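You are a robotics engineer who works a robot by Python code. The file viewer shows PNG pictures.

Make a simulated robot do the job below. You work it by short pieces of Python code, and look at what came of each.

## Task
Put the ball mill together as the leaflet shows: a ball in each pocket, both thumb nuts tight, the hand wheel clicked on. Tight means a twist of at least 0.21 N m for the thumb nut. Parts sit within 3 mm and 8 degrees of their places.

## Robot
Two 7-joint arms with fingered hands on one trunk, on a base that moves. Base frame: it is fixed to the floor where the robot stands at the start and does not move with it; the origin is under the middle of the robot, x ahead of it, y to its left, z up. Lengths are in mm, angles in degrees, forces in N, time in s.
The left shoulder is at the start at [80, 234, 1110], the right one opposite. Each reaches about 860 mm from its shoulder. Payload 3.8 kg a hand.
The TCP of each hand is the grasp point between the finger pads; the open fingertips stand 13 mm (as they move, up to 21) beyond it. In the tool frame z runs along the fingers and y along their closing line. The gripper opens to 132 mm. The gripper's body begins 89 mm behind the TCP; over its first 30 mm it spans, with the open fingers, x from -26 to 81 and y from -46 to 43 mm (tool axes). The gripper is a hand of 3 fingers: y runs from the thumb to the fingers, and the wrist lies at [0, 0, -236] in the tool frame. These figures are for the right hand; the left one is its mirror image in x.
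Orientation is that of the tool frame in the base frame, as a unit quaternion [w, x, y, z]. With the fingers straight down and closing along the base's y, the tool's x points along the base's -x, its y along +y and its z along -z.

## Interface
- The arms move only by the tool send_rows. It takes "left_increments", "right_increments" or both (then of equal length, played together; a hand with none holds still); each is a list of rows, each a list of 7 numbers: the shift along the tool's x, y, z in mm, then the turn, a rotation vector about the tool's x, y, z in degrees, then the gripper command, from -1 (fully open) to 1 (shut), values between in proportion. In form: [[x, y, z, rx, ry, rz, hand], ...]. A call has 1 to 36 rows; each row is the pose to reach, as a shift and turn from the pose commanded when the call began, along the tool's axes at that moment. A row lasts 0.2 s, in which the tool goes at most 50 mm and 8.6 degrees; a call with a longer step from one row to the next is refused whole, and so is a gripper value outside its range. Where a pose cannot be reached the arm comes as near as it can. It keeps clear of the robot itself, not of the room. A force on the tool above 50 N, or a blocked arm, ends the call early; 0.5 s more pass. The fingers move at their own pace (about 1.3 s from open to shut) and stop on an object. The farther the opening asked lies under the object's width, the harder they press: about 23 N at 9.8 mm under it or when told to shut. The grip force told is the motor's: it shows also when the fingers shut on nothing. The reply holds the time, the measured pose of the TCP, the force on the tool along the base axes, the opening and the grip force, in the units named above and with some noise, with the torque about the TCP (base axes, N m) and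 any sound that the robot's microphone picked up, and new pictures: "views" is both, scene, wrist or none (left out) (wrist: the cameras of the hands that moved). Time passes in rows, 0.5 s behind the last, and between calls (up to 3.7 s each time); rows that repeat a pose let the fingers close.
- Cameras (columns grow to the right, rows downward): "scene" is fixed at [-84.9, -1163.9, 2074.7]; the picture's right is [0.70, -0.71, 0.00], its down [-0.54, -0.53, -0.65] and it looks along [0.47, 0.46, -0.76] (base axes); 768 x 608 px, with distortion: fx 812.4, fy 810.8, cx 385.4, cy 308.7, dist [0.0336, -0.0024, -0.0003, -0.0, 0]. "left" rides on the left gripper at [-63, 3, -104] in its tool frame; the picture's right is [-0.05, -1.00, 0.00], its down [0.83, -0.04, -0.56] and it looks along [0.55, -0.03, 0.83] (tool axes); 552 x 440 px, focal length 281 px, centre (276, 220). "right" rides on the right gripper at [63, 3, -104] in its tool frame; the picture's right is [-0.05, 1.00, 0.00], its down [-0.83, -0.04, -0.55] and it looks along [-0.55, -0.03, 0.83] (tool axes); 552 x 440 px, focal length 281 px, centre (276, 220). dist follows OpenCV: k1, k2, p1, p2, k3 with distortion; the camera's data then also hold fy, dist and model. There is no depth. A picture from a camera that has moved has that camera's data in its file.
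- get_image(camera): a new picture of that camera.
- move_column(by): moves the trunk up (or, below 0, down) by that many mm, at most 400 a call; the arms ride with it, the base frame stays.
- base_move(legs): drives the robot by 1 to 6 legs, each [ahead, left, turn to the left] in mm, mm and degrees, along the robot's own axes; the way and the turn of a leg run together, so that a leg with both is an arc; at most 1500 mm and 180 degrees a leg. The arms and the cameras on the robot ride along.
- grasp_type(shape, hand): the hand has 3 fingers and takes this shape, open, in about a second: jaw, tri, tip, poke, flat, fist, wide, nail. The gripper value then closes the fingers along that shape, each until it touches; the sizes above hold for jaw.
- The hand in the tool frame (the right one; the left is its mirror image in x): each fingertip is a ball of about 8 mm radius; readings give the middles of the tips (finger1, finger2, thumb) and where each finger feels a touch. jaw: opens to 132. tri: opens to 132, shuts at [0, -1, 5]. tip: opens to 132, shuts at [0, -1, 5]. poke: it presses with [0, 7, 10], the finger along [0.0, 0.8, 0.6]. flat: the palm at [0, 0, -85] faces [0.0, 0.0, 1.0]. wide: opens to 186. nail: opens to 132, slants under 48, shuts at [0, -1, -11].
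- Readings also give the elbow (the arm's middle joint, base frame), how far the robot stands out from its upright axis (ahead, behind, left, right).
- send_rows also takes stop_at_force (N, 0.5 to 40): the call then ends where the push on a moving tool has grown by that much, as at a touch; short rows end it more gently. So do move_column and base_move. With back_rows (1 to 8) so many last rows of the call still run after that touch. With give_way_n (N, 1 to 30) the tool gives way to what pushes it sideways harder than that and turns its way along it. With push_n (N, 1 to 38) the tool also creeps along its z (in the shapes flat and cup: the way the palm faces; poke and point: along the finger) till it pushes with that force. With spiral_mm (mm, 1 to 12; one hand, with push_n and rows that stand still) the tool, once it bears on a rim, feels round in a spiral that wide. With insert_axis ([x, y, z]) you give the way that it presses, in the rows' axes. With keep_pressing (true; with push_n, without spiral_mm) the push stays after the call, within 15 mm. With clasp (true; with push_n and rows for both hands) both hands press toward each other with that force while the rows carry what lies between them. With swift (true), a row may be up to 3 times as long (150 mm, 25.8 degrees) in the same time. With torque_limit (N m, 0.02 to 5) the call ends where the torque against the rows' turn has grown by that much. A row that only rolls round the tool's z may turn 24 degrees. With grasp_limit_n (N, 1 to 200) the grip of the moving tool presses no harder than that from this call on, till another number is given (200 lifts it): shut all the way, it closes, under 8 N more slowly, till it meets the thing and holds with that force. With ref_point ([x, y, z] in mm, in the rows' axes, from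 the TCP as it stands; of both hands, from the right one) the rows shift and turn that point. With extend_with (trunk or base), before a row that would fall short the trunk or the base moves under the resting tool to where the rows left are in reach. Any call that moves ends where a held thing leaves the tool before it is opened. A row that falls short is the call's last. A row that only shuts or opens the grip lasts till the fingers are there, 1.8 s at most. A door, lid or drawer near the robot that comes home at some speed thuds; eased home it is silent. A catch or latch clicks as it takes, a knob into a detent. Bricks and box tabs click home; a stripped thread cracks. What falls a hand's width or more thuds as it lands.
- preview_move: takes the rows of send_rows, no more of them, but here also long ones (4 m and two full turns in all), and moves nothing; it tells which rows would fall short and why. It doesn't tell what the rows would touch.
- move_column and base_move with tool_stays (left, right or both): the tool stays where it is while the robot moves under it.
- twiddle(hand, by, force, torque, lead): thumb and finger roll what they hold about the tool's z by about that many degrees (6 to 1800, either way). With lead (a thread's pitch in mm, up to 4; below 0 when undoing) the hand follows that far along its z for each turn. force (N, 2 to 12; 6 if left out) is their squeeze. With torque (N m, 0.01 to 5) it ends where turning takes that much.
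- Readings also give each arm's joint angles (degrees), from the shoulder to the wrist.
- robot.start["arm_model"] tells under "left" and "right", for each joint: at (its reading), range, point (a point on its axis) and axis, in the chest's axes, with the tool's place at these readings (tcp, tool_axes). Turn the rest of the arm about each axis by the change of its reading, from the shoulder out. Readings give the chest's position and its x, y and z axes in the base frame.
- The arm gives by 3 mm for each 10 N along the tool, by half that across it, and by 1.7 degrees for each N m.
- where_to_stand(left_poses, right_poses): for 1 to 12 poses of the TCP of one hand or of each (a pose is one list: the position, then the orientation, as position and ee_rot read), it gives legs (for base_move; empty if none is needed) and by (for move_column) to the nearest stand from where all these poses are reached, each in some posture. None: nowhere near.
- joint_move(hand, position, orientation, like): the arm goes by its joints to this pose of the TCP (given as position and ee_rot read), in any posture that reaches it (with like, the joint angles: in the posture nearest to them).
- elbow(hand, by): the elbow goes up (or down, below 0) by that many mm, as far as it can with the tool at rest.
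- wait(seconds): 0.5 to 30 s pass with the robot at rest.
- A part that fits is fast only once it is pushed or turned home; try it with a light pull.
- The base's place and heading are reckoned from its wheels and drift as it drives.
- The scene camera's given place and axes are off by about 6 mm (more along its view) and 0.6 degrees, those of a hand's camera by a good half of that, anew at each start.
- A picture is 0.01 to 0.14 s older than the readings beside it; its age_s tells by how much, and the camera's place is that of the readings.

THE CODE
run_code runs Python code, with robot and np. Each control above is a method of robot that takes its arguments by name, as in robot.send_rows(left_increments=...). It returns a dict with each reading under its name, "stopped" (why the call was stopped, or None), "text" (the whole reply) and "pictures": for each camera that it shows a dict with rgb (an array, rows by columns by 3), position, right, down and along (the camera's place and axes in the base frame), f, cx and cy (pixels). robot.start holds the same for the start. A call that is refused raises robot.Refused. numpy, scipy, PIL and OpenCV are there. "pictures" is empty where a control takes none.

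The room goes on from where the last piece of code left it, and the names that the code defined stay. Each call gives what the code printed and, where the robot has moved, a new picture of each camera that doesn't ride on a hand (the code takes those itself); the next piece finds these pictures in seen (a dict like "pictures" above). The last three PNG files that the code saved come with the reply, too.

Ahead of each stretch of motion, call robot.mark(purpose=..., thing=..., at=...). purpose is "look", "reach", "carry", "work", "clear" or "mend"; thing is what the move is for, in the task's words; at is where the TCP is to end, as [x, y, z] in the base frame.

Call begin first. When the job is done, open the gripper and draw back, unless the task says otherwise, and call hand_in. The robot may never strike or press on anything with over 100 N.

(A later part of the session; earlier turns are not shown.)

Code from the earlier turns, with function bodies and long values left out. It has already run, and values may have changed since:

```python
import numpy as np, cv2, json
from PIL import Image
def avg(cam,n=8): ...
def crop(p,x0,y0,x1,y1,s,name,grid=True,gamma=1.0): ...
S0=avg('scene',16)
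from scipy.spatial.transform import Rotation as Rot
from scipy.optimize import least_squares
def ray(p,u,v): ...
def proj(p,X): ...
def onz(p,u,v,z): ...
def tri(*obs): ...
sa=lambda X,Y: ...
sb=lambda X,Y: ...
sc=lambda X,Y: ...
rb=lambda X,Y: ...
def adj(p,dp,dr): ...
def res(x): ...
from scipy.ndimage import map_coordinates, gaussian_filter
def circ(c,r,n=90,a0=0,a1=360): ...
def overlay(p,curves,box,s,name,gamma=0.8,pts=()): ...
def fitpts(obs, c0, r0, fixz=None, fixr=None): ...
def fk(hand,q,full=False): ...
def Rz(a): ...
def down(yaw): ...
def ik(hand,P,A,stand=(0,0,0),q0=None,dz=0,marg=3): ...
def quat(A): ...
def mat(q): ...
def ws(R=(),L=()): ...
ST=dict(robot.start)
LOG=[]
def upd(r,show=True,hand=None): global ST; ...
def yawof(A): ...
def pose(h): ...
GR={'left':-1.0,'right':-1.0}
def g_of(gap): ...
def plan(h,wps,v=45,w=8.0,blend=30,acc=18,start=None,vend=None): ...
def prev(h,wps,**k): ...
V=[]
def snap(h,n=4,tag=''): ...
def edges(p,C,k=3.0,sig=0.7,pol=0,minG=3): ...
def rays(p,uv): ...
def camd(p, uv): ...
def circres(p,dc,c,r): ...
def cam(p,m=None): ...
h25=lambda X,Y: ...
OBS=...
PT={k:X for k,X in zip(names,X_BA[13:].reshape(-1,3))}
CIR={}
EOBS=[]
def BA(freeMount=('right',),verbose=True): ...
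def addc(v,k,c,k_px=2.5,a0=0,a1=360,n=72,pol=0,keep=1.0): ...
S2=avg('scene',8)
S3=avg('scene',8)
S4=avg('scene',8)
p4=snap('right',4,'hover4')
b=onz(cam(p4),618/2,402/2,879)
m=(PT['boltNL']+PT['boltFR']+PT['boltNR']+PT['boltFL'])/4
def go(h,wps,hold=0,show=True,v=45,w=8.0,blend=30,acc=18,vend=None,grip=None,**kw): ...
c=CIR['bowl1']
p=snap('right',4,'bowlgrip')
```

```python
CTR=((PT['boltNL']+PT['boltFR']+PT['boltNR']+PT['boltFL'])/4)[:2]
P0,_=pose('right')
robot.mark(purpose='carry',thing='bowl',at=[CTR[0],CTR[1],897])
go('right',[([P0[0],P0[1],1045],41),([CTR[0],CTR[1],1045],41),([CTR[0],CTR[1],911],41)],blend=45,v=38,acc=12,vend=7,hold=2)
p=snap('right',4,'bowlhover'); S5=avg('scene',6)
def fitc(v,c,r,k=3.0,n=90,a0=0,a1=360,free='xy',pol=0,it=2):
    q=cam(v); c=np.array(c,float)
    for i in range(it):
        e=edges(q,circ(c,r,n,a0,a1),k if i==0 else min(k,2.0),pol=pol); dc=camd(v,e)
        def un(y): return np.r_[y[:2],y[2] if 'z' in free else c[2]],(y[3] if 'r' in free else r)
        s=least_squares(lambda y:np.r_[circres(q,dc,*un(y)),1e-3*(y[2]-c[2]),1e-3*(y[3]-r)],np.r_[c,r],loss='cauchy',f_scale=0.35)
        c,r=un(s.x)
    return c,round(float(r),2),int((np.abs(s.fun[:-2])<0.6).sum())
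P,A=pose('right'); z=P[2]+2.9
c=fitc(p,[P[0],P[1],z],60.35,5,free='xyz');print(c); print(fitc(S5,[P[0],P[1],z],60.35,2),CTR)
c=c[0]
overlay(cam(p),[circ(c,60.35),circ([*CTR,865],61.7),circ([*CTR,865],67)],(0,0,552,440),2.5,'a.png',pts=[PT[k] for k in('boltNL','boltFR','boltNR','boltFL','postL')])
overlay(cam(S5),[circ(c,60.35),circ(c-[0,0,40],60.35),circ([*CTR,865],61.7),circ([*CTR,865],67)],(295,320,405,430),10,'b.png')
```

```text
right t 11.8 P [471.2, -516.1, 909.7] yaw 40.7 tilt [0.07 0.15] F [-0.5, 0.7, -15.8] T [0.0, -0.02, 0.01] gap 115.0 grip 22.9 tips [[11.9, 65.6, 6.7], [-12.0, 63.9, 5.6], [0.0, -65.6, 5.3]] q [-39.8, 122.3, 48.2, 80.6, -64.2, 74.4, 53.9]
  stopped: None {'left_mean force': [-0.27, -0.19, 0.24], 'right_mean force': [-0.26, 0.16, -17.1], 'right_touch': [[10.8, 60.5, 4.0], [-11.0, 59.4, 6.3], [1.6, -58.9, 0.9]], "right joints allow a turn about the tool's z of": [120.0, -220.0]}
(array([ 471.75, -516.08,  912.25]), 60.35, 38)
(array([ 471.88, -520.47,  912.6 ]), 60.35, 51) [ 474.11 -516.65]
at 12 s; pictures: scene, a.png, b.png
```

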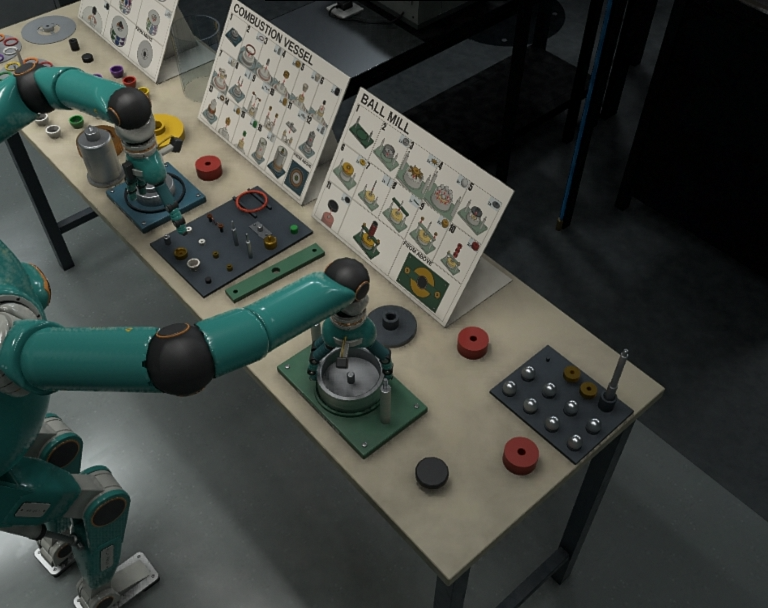

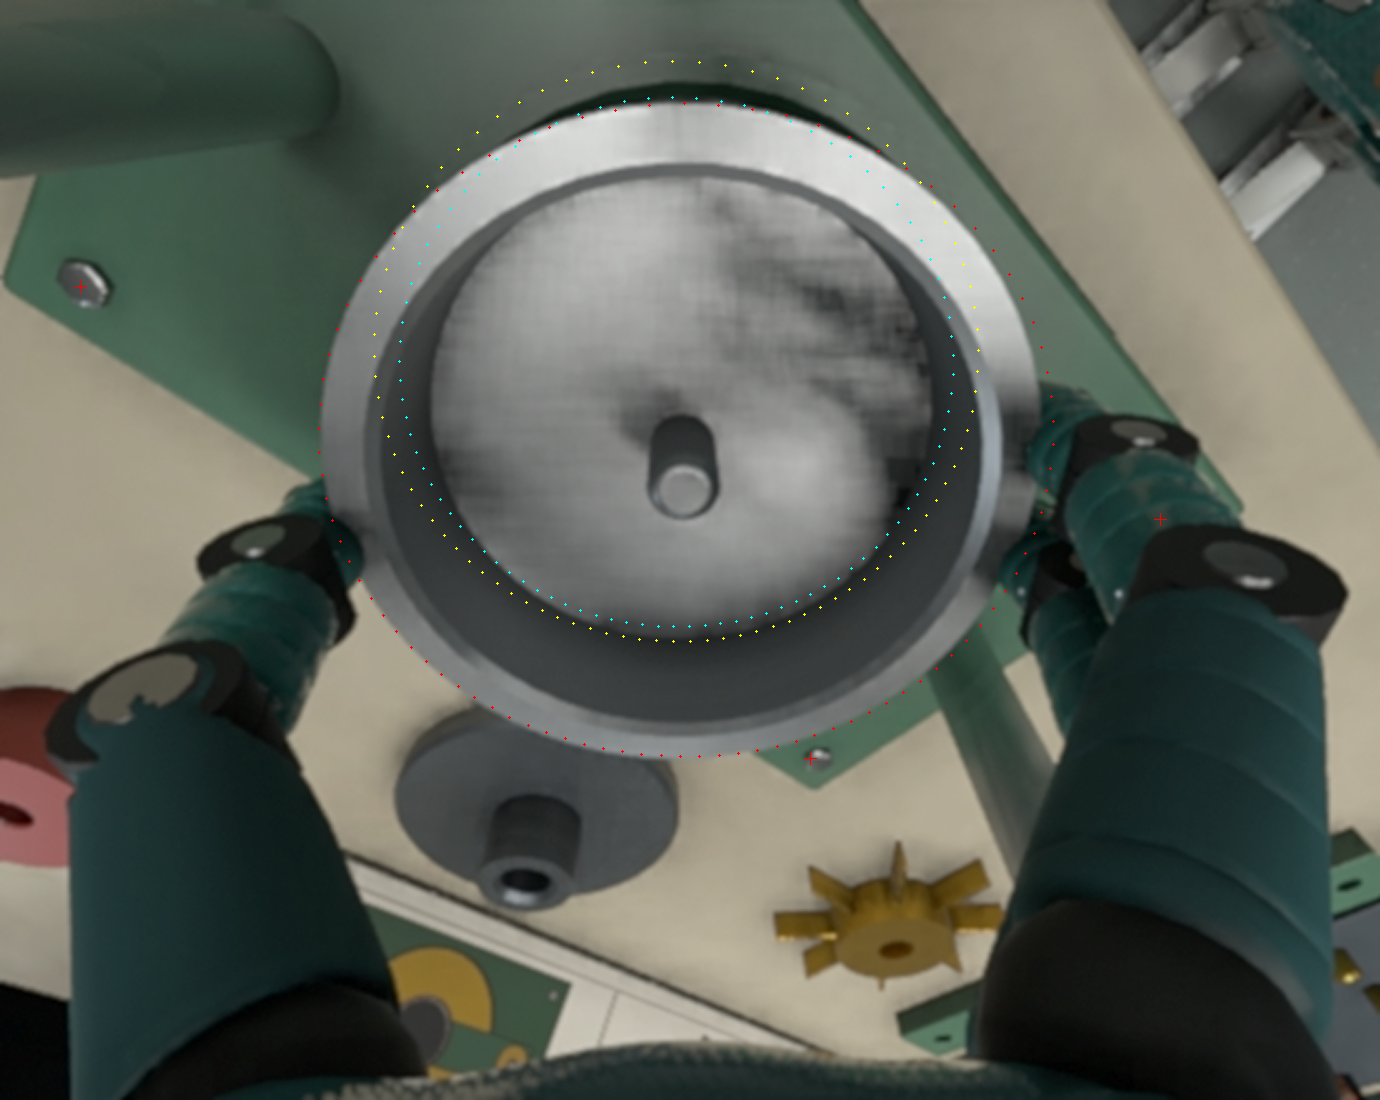

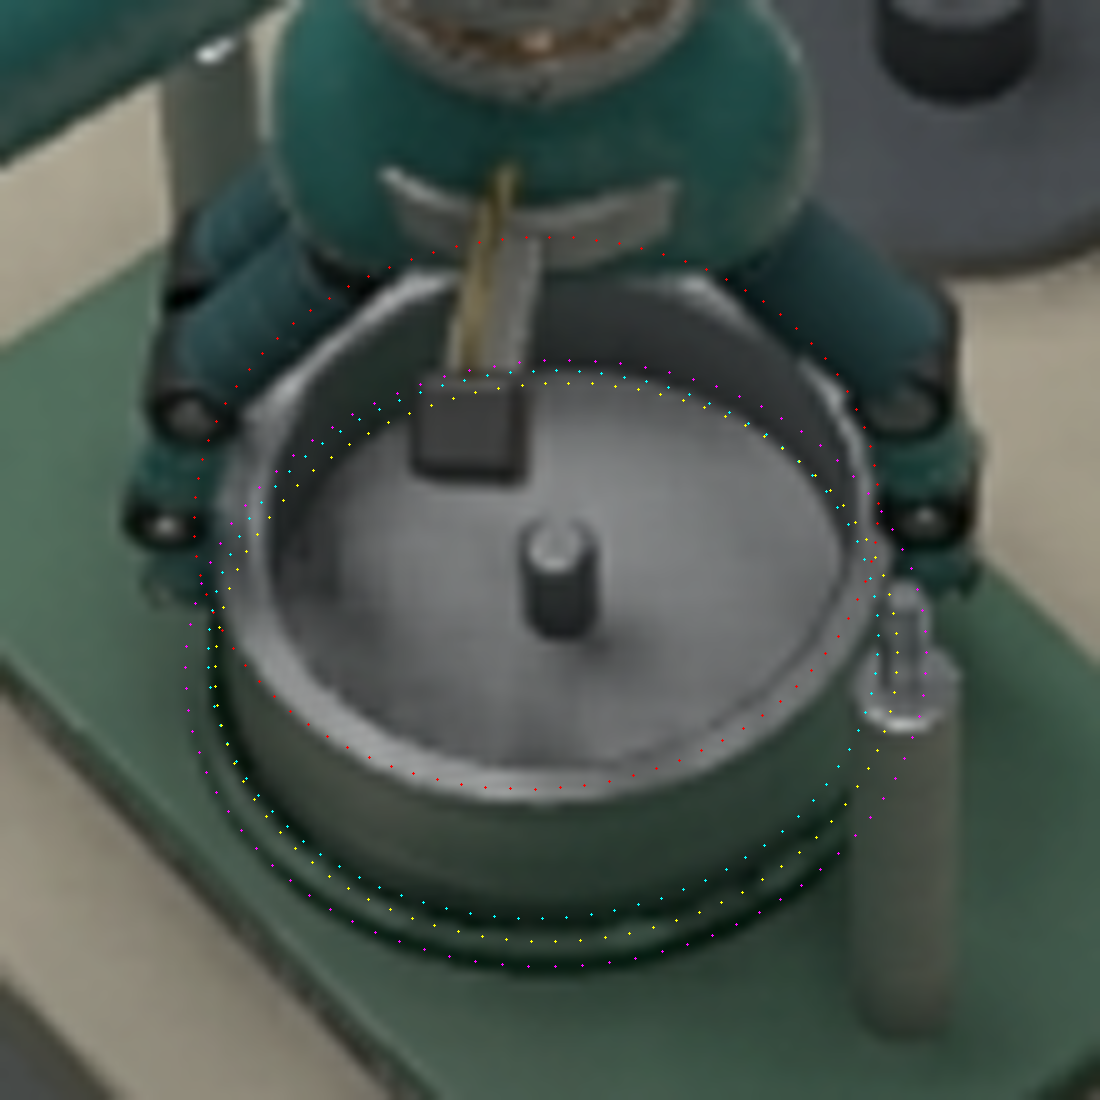

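```python
pb=p
for k,q in dict(boltFR=(84,283),boltFL=(818,757),plateFL=(815,788),disc=(526,880),star=(896,949),w1=(12,814),barF=(943,1038),barC=(1349,885)).items(): OBS.append((pb,k,h25(*q)))
pg=V[-2]
for k,q in dict(barC=(721,802),barF=(523,923),barN=(1001,632)).items(): OBS.append((pg,k,h25(*q)))
addc(pb,'disc',None,2.0)
BA()
CTR=((PT['boltNL']+PT['boltFR']+PT['boltNR']+PT['boltFL'])/4)[:2]; print(CTR,PT['plateNL'],PT['postL'],CIR)
def circ3(c,r,tilt,n=90,a0=0,a1=360,dz=0):
    R=Rot.from_rotvec(np.radians([tilt[0],tilt[1],0])).as_matrix(); return circ([0,0,dz],r,n,a0,a1)@R.T+c
def fit3(items,c,tilt=(0,0),it=3,ptilt=5):
    # items: (view,r,dz,a0,a1,k)
    y=np.r_[c,tilt]
    for i in range(it):
        E=[]
        for v,r,dz,a0,a1,k in items:
            q=cam(v); e=edges(q,circ3(y[:3],r,y[3:],70,a0,a1,dz),k if i==0 else min(k,2)); E.append((q,camd(v,e),r,dz))
        def f(y):
            R=Rot.from_rotvec(np.radians([y[3],y[4],0])).as_matrix(); out=[]
            for q,dc,r,dz in E:
                q2=dict(q); q2['position']=R.T@(q['position']-y[:3])
                for kk in('right','down','along'): q2[kk]=R.T@q[kk]
                out.append(circres(q2,dc,np.array([0,0,dz]),r))
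            return np.r_[np.concatenate(out),y[3:]/ptilt]
        s=least_squares(f,y,loss='cauchy',f_scale=0.35); y=s.x
    return y,(np.abs(s.fun)<0.6).mean()
y,ok=fit3([(pb,60.35,0,0,360,7),(S5,60.35,0,150,300,2),(pb,4.9,-10.5,0,360,3)],[471.5,-516.5,910],(0,0)); print(y,ok)
y0,ok=fit3([(pg,60.35,0,0,360,5),(pg,4.9,-10.5,0,360,3)],CIR['bowl1'][:3],(0,0)); print('at grip',y0,ok,pg['tcp'])
print('bottom centre',circ3(y[:3],0,y[3:],1,dz=-40),pose('right')[0])
overlay(cam(pb),[circ3(y[:3],60.35,y[3:]),circ3(y[:3],4.9,y[3:],dz=-10.5),circ([*CTR,865],61.7),circ([*CTR,865],67)],(100,0,452,320),4,'a.png')
overlay(cam(S5),[circ3(y[:3],60.35,y[3:]),circ3(y[:3],60.35,y[3:],dz=-40),circ3(y[:3],4.9,y[3:],dz=-10.5),circ([*CTR,865],67)],(295,320,405,430),10,'b.png')
```

```text
bowlhover disc 27 / 72 [ 632.3  -459.94   50.55]
scene [-3.66  5.06 -5.99 -0.1  -0.04  0.41] 
right [ 1.11 -0.68 -1.8   0.07  0.39  0.29] [1.06 1.73 2.31 0.09 0.12 0.13] 
left [ 0.  0.  0.  0. -0. -0.] [2.5  2.5  2.5  0.35 0.35 0.35] 
views [[-0.04  0.22  0.21  0.01 -0.02  0.06]
 [ 0.18 -0.29 -0.74 -0.06  0.02  0.  ]
 [-0.36  0.15  0.05  0.02  0.01  0.02]
 [ 0.16 -0.16 -0.18 -0.01  0.01 -0.09]
 [ 0.28 -0.04  0.12  0.   -0.03 -0.01]
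 [-0.25  0.07  0.24  0.02  0.02  0.01]] rms 6.289202920618587
  big bowlhover barC [-90.07  33.66]
  c scene bowl0 53 0.08;  c start bowl0 52 0.11;  c way1 bowl0 67 0.14;  c scene starhub 46 0.15;  c start starhub 49 0.13;  c way1 starhub 59 0.13;  c hoverbowl starhub 65 0.11;  c scene disc 52 0.11;  c start disc 56 0.1;  c way1 disc 39 0.11;  c hover4 bowl1 65 0.16;  c scene bowl1 41 0.1;  c hover4 starhub 67 0.11;  c bowlhover disc 27 0.24;
[ 470.88 -517.21] [ 406.48 -388.31  861.83] [ 478.26 -422.17  983.34] {'bowl0': array([ 471.11, -307.98,  890.5 ,   60.15]), 'starhub': array([ 606.46, -303.45,  864.54,   24.65]), 'disc': array([ 628.12, -463.62,  858.4 ,   50.5 ]), 'bowl1': array([ 478.67, -278.7 ,  890.49,   60.13])}
[ 470.46 -517.45  911.06    1.14   -1.75] 0.9134615384615384
at grip [ 477.9  -278.36  890.27   -0.18   -0.04] 0.9259259259259259 [ 480.8 -277.6  887.1]
bottom centre [[ 471.68 -516.66  871.09]] [ 471.2 -516.1  909.7]
at 12 s; pictures: a.png, b.png
```

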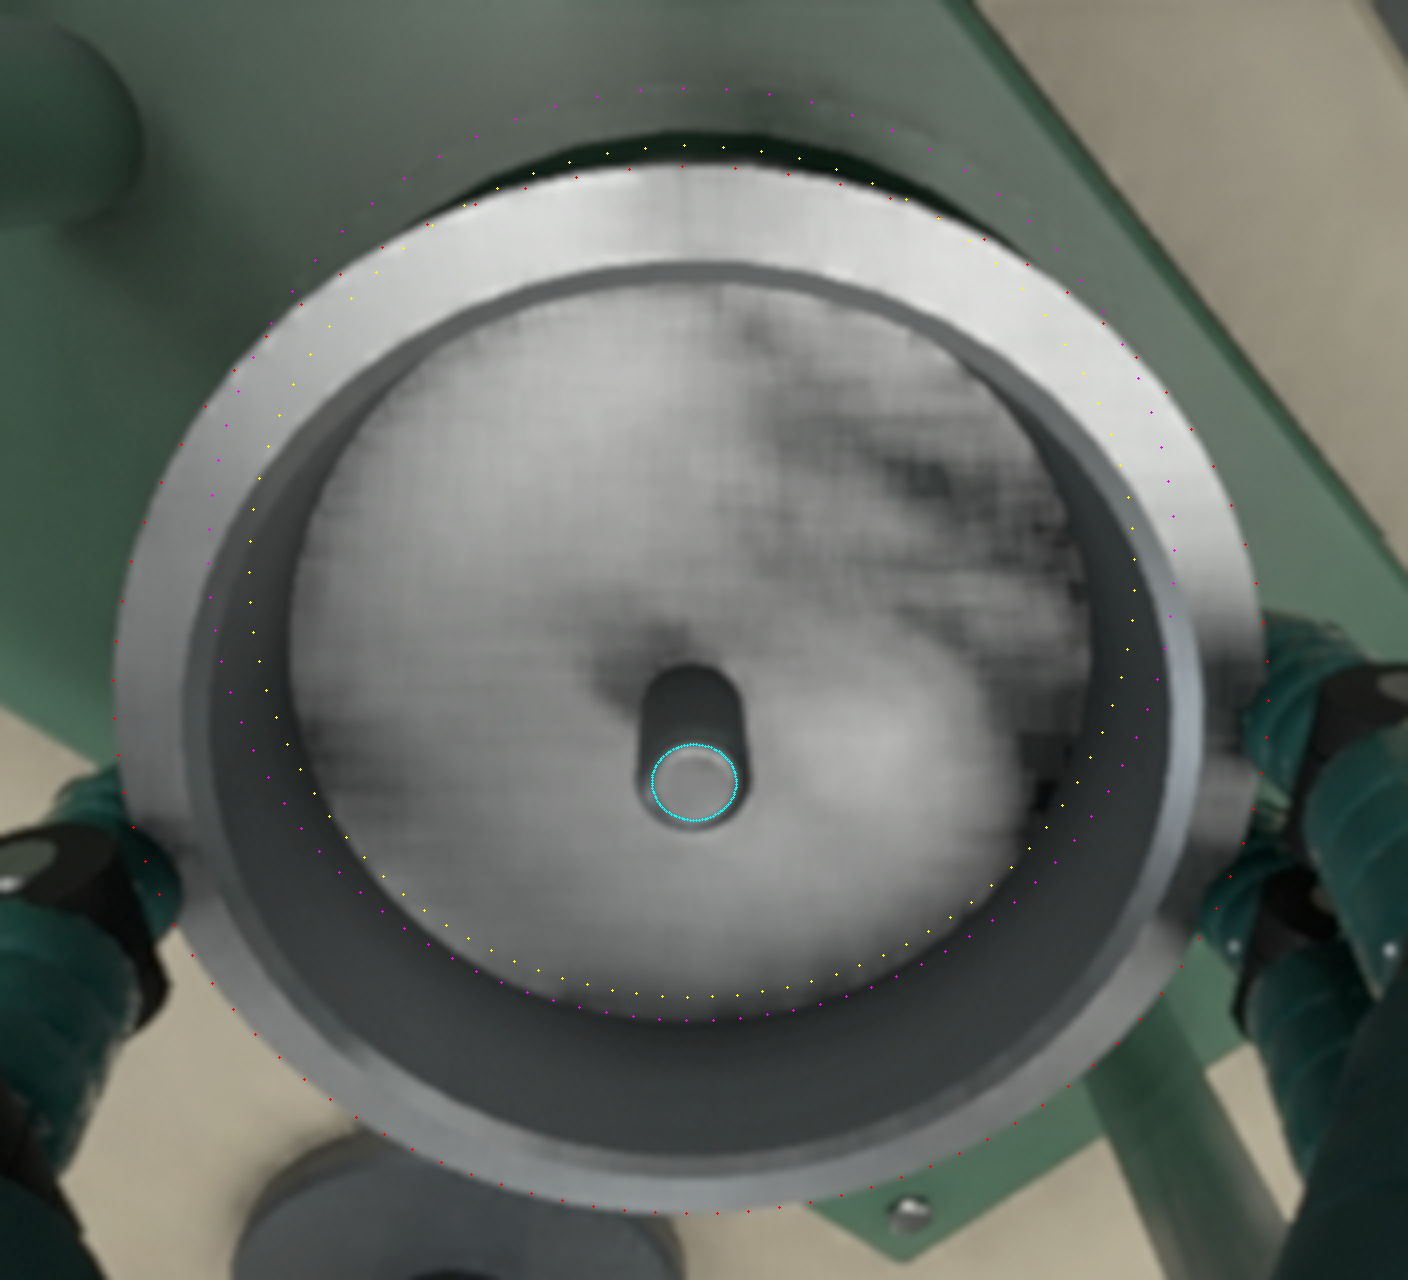

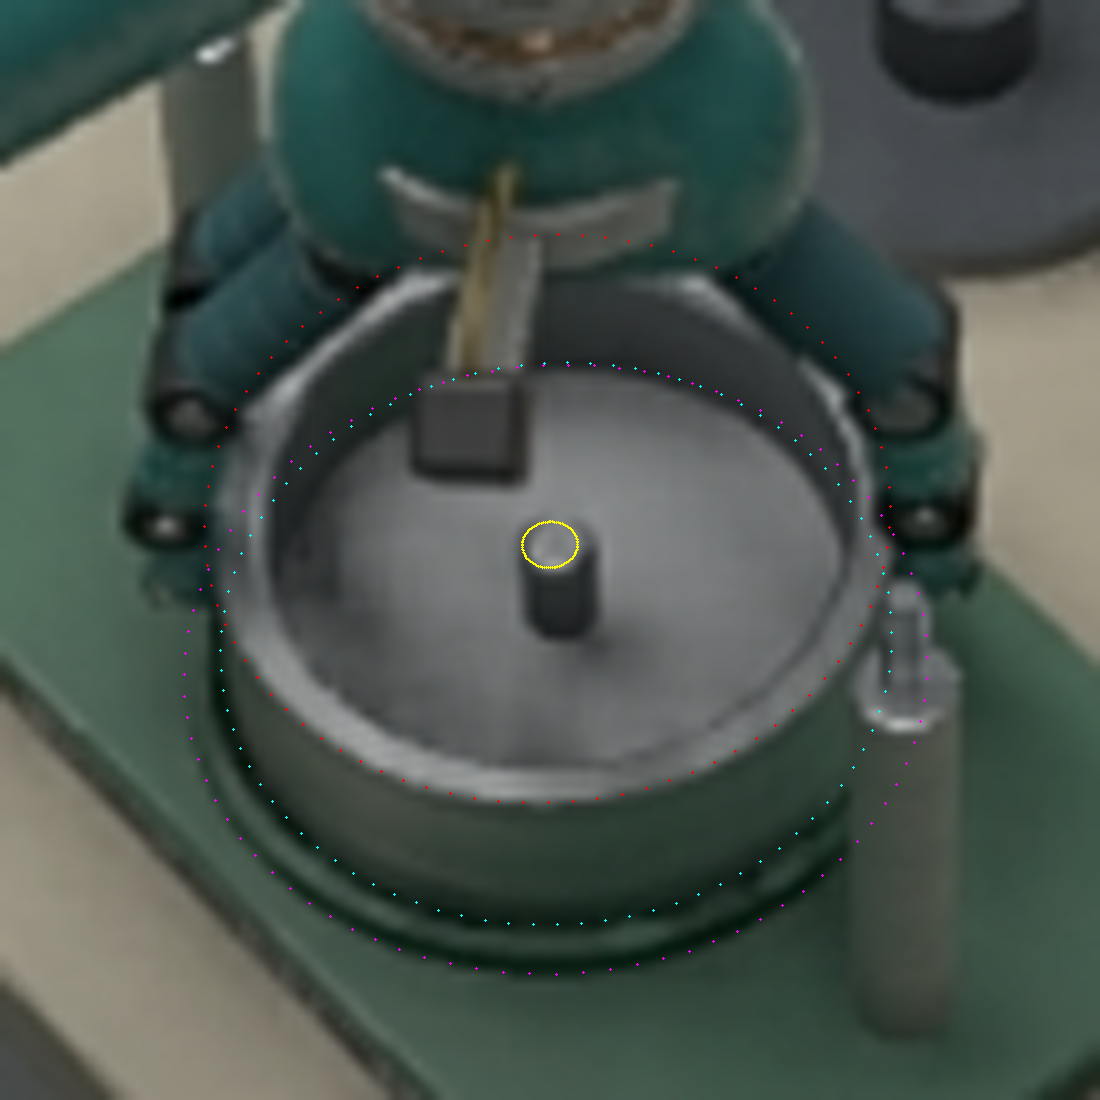

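```python
OBS[:]=[(v,'barN' if (v is pb and k=='barC') else k,uv) for v,k,uv in OBS]
BA()
CTR=((PT['boltNL']+PT['boltFR']+PT['boltNR']+PT['boltFL'])/4)[:2]
y,ok=fit3([(pb,60.35,0,0,360,3),(S5,60.35,0,150,300,2),(pb,4.9,-10.5,0,360,3)],y[:3],y[3:])
bc=circ3(y[:3],0,y[3:],1,dz=-40)[0]; print(CTR,y,bc,PT['plateNL'])
P,A=pose('right'); d=np.r_[CTR-bc[:2],0]; print(d)
assert np.linalg.norm(d)<3
robot.mark(purpose='carry',thing='bowl',at=list(P+d-[0,0,11]))
go('right',[(P+d-[0,0,2],None),(P+d-[0,0,17],None)],v=4,blend=1,stop_at_force=14)
```

```text
scene [-2.62  5.26 -6.63 -0.09 -0.04  0.45] 
right [ 1.25 -0.42 -1.68  0.09  0.43  0.25] [1.06 1.69 2.28 0.09 0.11 0.12] 
left [-0.  0.  0.  0.  0.  0.] [2.5  2.5  2.5  0.35 0.35 0.35] 
views [[-0.04  0.21  0.19  0.01 -0.02  0.05]
 [ 0.17 -0.28 -0.8  -0.05  0.02 -0.01]
 [-0.37  0.18  0.03  0.03  0.02  0.01]
 [ 0.14 -0.2  -0.14 -0.02  0.   -0.05]
 [ 0.33 -0.03  0.15  0.01 -0.03 -0.01]
 [-0.27  0.09  0.22  0.02  0.03  0.01]] rms 0.4056648471050241
  big bowlhover boltFL [-0.28  0.86]
  c scene bowl0 53 0.08;  c start bowl0 52 0.11;  c way1 bowl0 67 0.15;  c scene starhub 46 0.15;  c start starhub 49 0.13;  c way1 starhub 59 0.13;  c hoverbowl starhub 65 0.11;  c scene disc 52 0.11;  c start disc 56 0.1;  c way1 disc 39 0.11;  c hover4 bowl1 65 0.16;  c scene bowl1 41 0.1;  c hover4 starhub 67 0.11;  c bowlhover disc 27 0.21;
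[ 471.  -516.8] [ 470.52 -517.13  911.1     1.09   -1.7 ] [ 471.7  -516.37  871.12] [ 406.56 -388.    861.88]
[-0.71 -0.44  0.  ]
right t 13.3 P [471.2, -516.3, 904.5] yaw 40.8 tilt [-0.31  0.5 ] F [-0.3, -0.4, -11.0] T [0.03, 0.08, -0.02] gap 115.0 grip 22.9 tips [[11.9, 65.6, 6.7], [-12.0, 63.9, 5.6], [0.0, -65.6, 5.3]] q [-40.5, 123.0, 47.6, 79.9, -63.0, 73.8, 53.1]
  stopped: stopped in row 5 (right hand): the force on the tool changed by as much as was asked; the commanded pose now lies on the row's line, as far along as the tool got {'right_touch': [[11.0, 59.5, 4.6], [-11.1, 59.5, 6.2], [1.3, -58.3, 1.4]], "right joints allow a turn about the tool's z of": [120.0, -220.0], 'stopped in row 5 (right hand)': "the force on the tool changed by as much as was asked; the commanded pose now lies on the row's line, as far along as the tool got"}
at 13 s; pictures: scene
```

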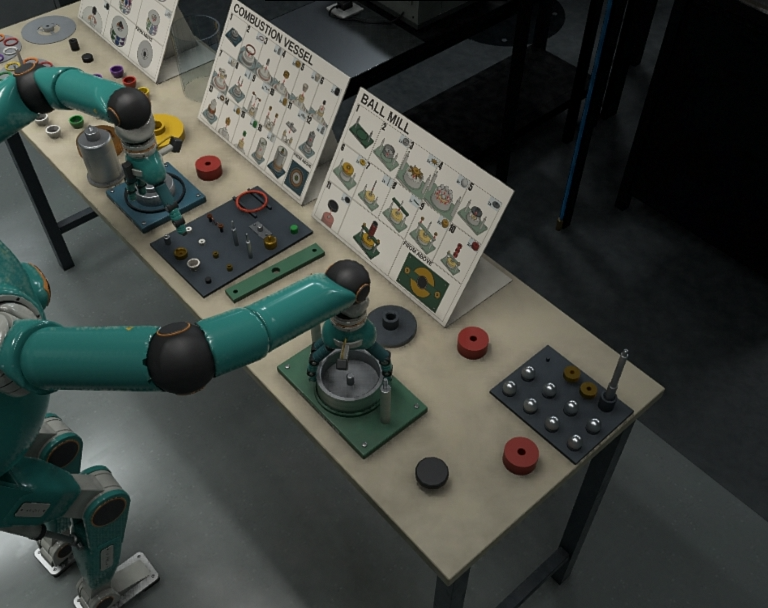

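```python
def upd(r,show=True,hand=None):
    global ST
    ST.update({k:v for k,v in r.items() if k not in('pictures',)}); LOG.append({k:v for k,v in r.items() if k!='pictures'})
    if show:
        for h in ([hand] if hand else ['left','right']):
            A=mat(r[h+'_ee_rot']); 
            print(h,'t',r['time'],'P',r[h+'_position'],'yaw %.1f tilt'%yawof(A),np.degrees(A[:2,2]).round(2),'F',r[h+'_wrist_force'],r.get(h+'_mean force',''),'T',r[h+'_ft_torque'],'gap',r[h+'_finger_gap'],'grip',r[h+'_grasp_force'],'\n   tips',r[h+'_fingertips'],'touch',r.get(h+'_touch'),'q',np.round(r[h+'_joint angles']))
        known=tuple(k+':' for k in robot.start)+('left_touch','right_touch','left_mean','right_mean','right joints allow','left joints allow')
        other=[l for l in r['text'].split('\n') if not l.startswith(known) and l.strip()]
        if other or r['stopped']: print('   TEXT:',other if other else r['stopped'])
    return r
p=snap('right',4,'bowltouch'); S6=avg('scene',6)
y,ok=fit3([(p,60.35,0,0,360,4),(S6,60.35,0,150,300,2),(p,4.9,-10.5,0,360,3)],y[:3]-[0,0,5],y[3:]); bc=circ3(y[:3],0,y[3:],1,dz=-40)[0]; print(y,ok,bc,CTR)
overlay(cam(p),[circ3(y[:3],60.35,y[3:]),circ([*CTR,867],61.7),circ([*CTR,867],67)],(0,0,552,320),2.5,'a.png',pts=[PT[k] for k in('boltFR','boltFL')])
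overlay(cam(S6),[circ3(y[:3],60.35,y[3:]),circ3(y[:3],60.35,y[3:],dz=-40)],(295,320,405,430),10,'b.png')
```

```text
[ 469.8  -517.59  907.78   -0.31    0.49] 0.8926829268292683 [ 469.46 -517.81  867.78] [ 471.  -516.8]
at 13 s; pictures: a.png, b.png
```

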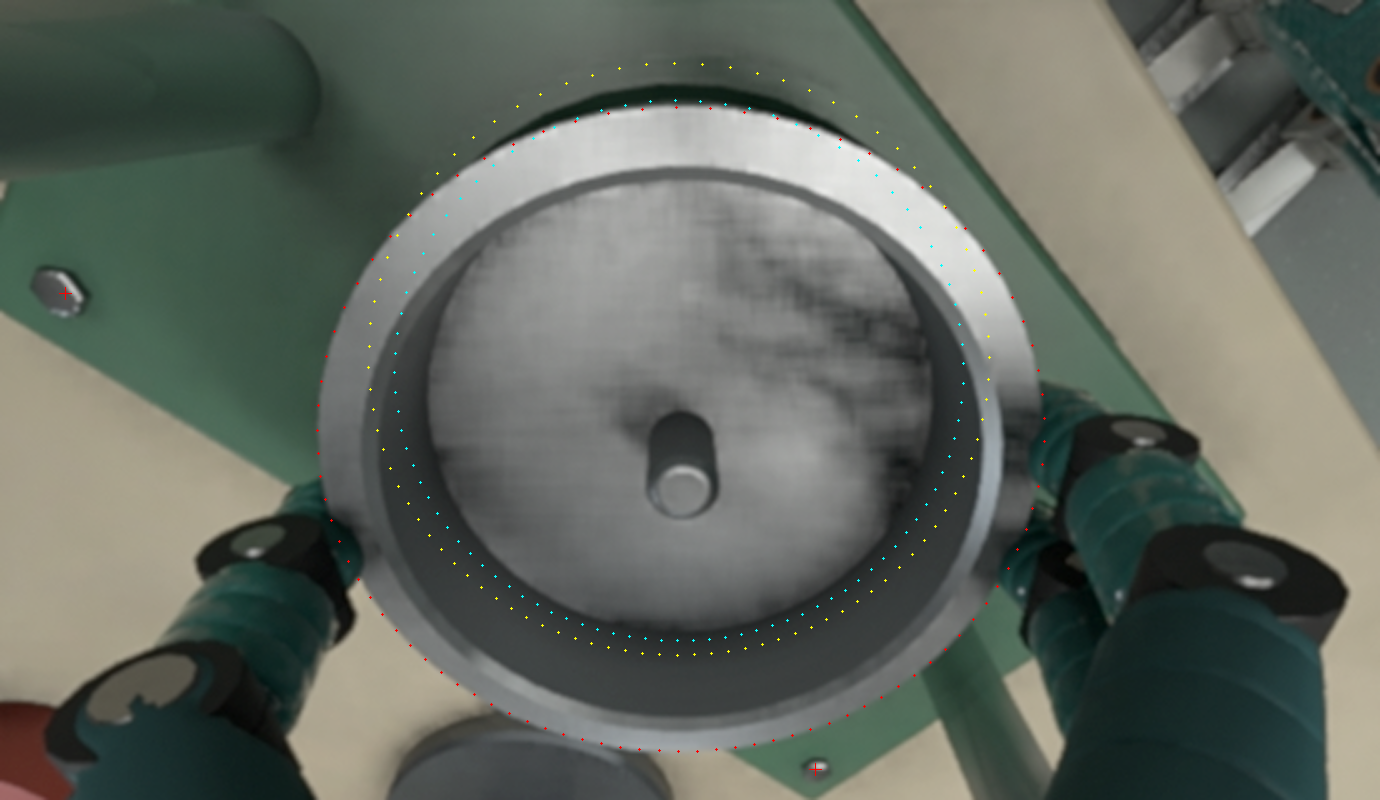

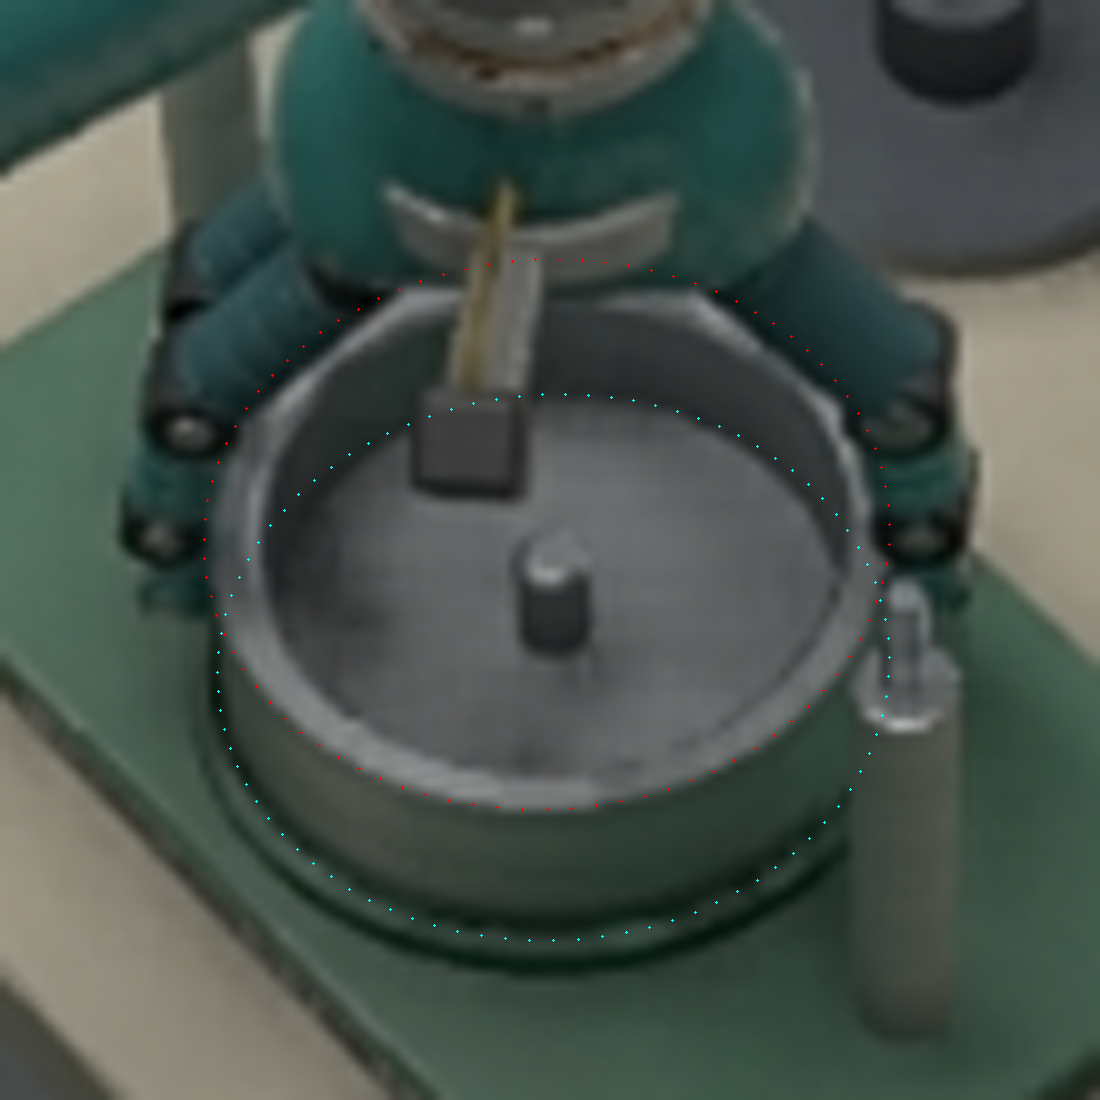

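```python
def polar(v,c,z,r0=55,r1=73,n=180):
    q=cam(v); rs=np.arange(r0,r1,0.1); th=np.radians(np.linspace(0,360,n,endpoint=False))
    X=np.stack([c[0]+rs[:,None]*np.cos(th),c[1]+rs[:,None]*np.sin(th),np.full((len(rs),n),z)],-1)
    uv=proj(q,X)-0.5
    return np.stack([map_coordinates(v['rgb'][...,k].astype(float),[uv[...,1],uv[...,0]],order=3) for k in range(3)],-1)
ims=[]
for v in (S0,V[0],V[2],V[-1]):
    a=np.clip(255*(np.clip(polar(v,CTR,867),0,255)/160)**0.8,0,255).astype(np.uint8); a=cv2.resize(a,(1440,270))
    for r in (58,60,62,64,66,68,70):
        yy=int((r-55)*15); a[yy,::12]=(255,0,0); cv2.putText(a,str(r),(2,yy+4),0,0.45,(255,255,0),1)
    for t in range(0,360,45): cv2.putText(a,str(t),(t*4+20,12),0,0.45,(255,255,0),1)
    ims.append(a)
Image.fromarray(np.vstack(ims)).save('a.png')
```

```text
at 13 s; pictures: a.png
```

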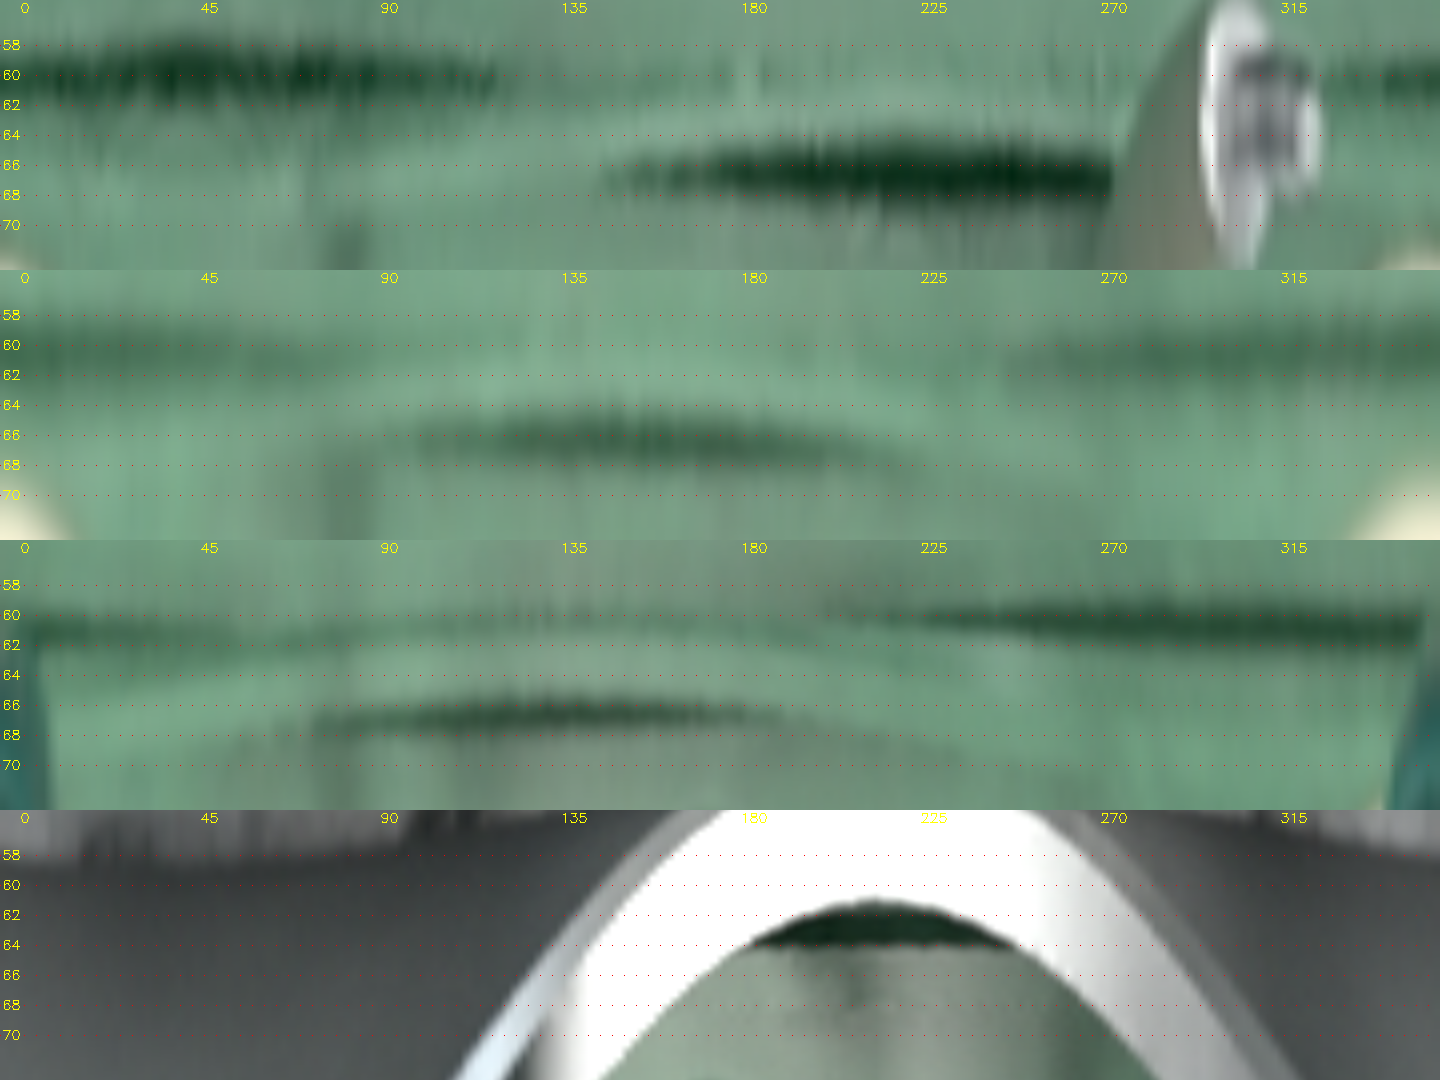

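```python
P,A=pose('right')
go('right',[(P+[0.3,0.2,-6],None)],v=2,stop_at_force=15,hold=2)
p=snap('right',4,'bowltouch2'); S6=avg('scene',6)
y,ok=fit3([(p,60.35,0,0,360,4),(S6,60.35,0,150,300,2),(p,4.9,-10.5,0,360,3)],y[:3],y[3:]); bc=circ3(y[:3],0,y[3:],1,dz=-40)[0]; print(y,ok,bc,CTR)
```

```text
right t 14.6 P [471.2, -516.2, 904.7] yaw 40.9 tilt [-0.12  0.32] F [0.4, -3.6, 0.7] [0.47, -2.65, 0.05] T [0.19, 0.21, 0.07] gap 115.0 grip 22.4 
   tips [[11.9, 65.6, 6.7], [-12.0, 63.9, 5.6], [0.0, -65.6, 5.3]] touch [[11.0, 59.3, 5.6], [-10.7, 58.8, 6.7], [1.0, -59.2, -0.4]] q [-40. 123.  47.  80. -63.  73.  53.]
[ 470.3  -517.1   906.5    -0.75    0.62] 0.8260869565217391 [ 469.87 -517.62  866.5 ] [ 471.  -516.8]
at 15 s; pictures: scene
```

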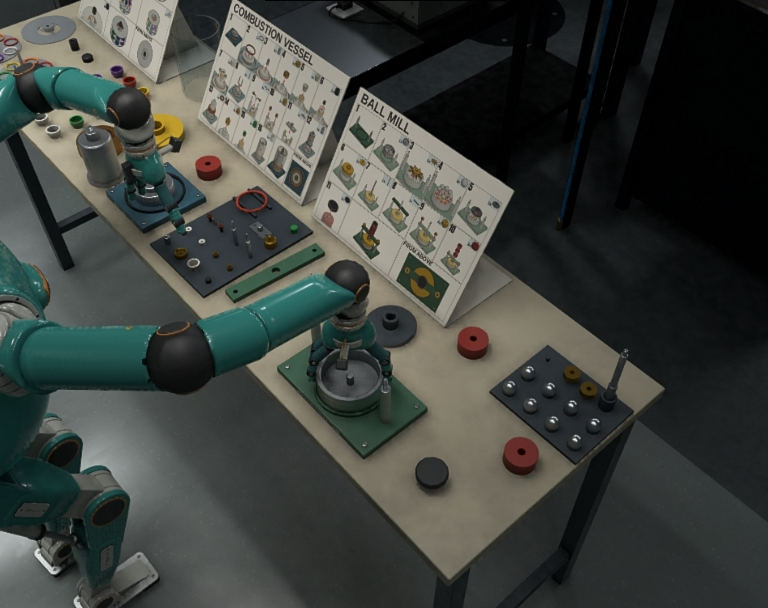

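```python
pl=PT['postL']; print(pl,PT['postLsh'])
v=V[3]
overlay(cam(v),[circ([*pl[:2],z],10,120) for z in (858,862,866,870)]+[np.linspace([*PT['plateNL'][:2],z],[*PT['plateFL'][:2],z],150) for z in (862,850.5)],(0,0,210,180),6,'a.png',gamma=0.6)
v=V[2]
overlay(cam(v),[circ([*pl[:2],z],10,60) for z in (858,862,866,870)]+[circ([*pl[:2],958],10,60),circ([*pl[:2],983],3,30)],(150,80,280,250),7,'b.png',gamma=0.6)
crop(S6,270,320,435,465,8,'c.png',gamma=0.6)
```

```text
[ 478.36 -421.79  983.37] [ 477.31 -421.92  958.81]
at 15 s; pictures: a.png, b.png, c.png
```

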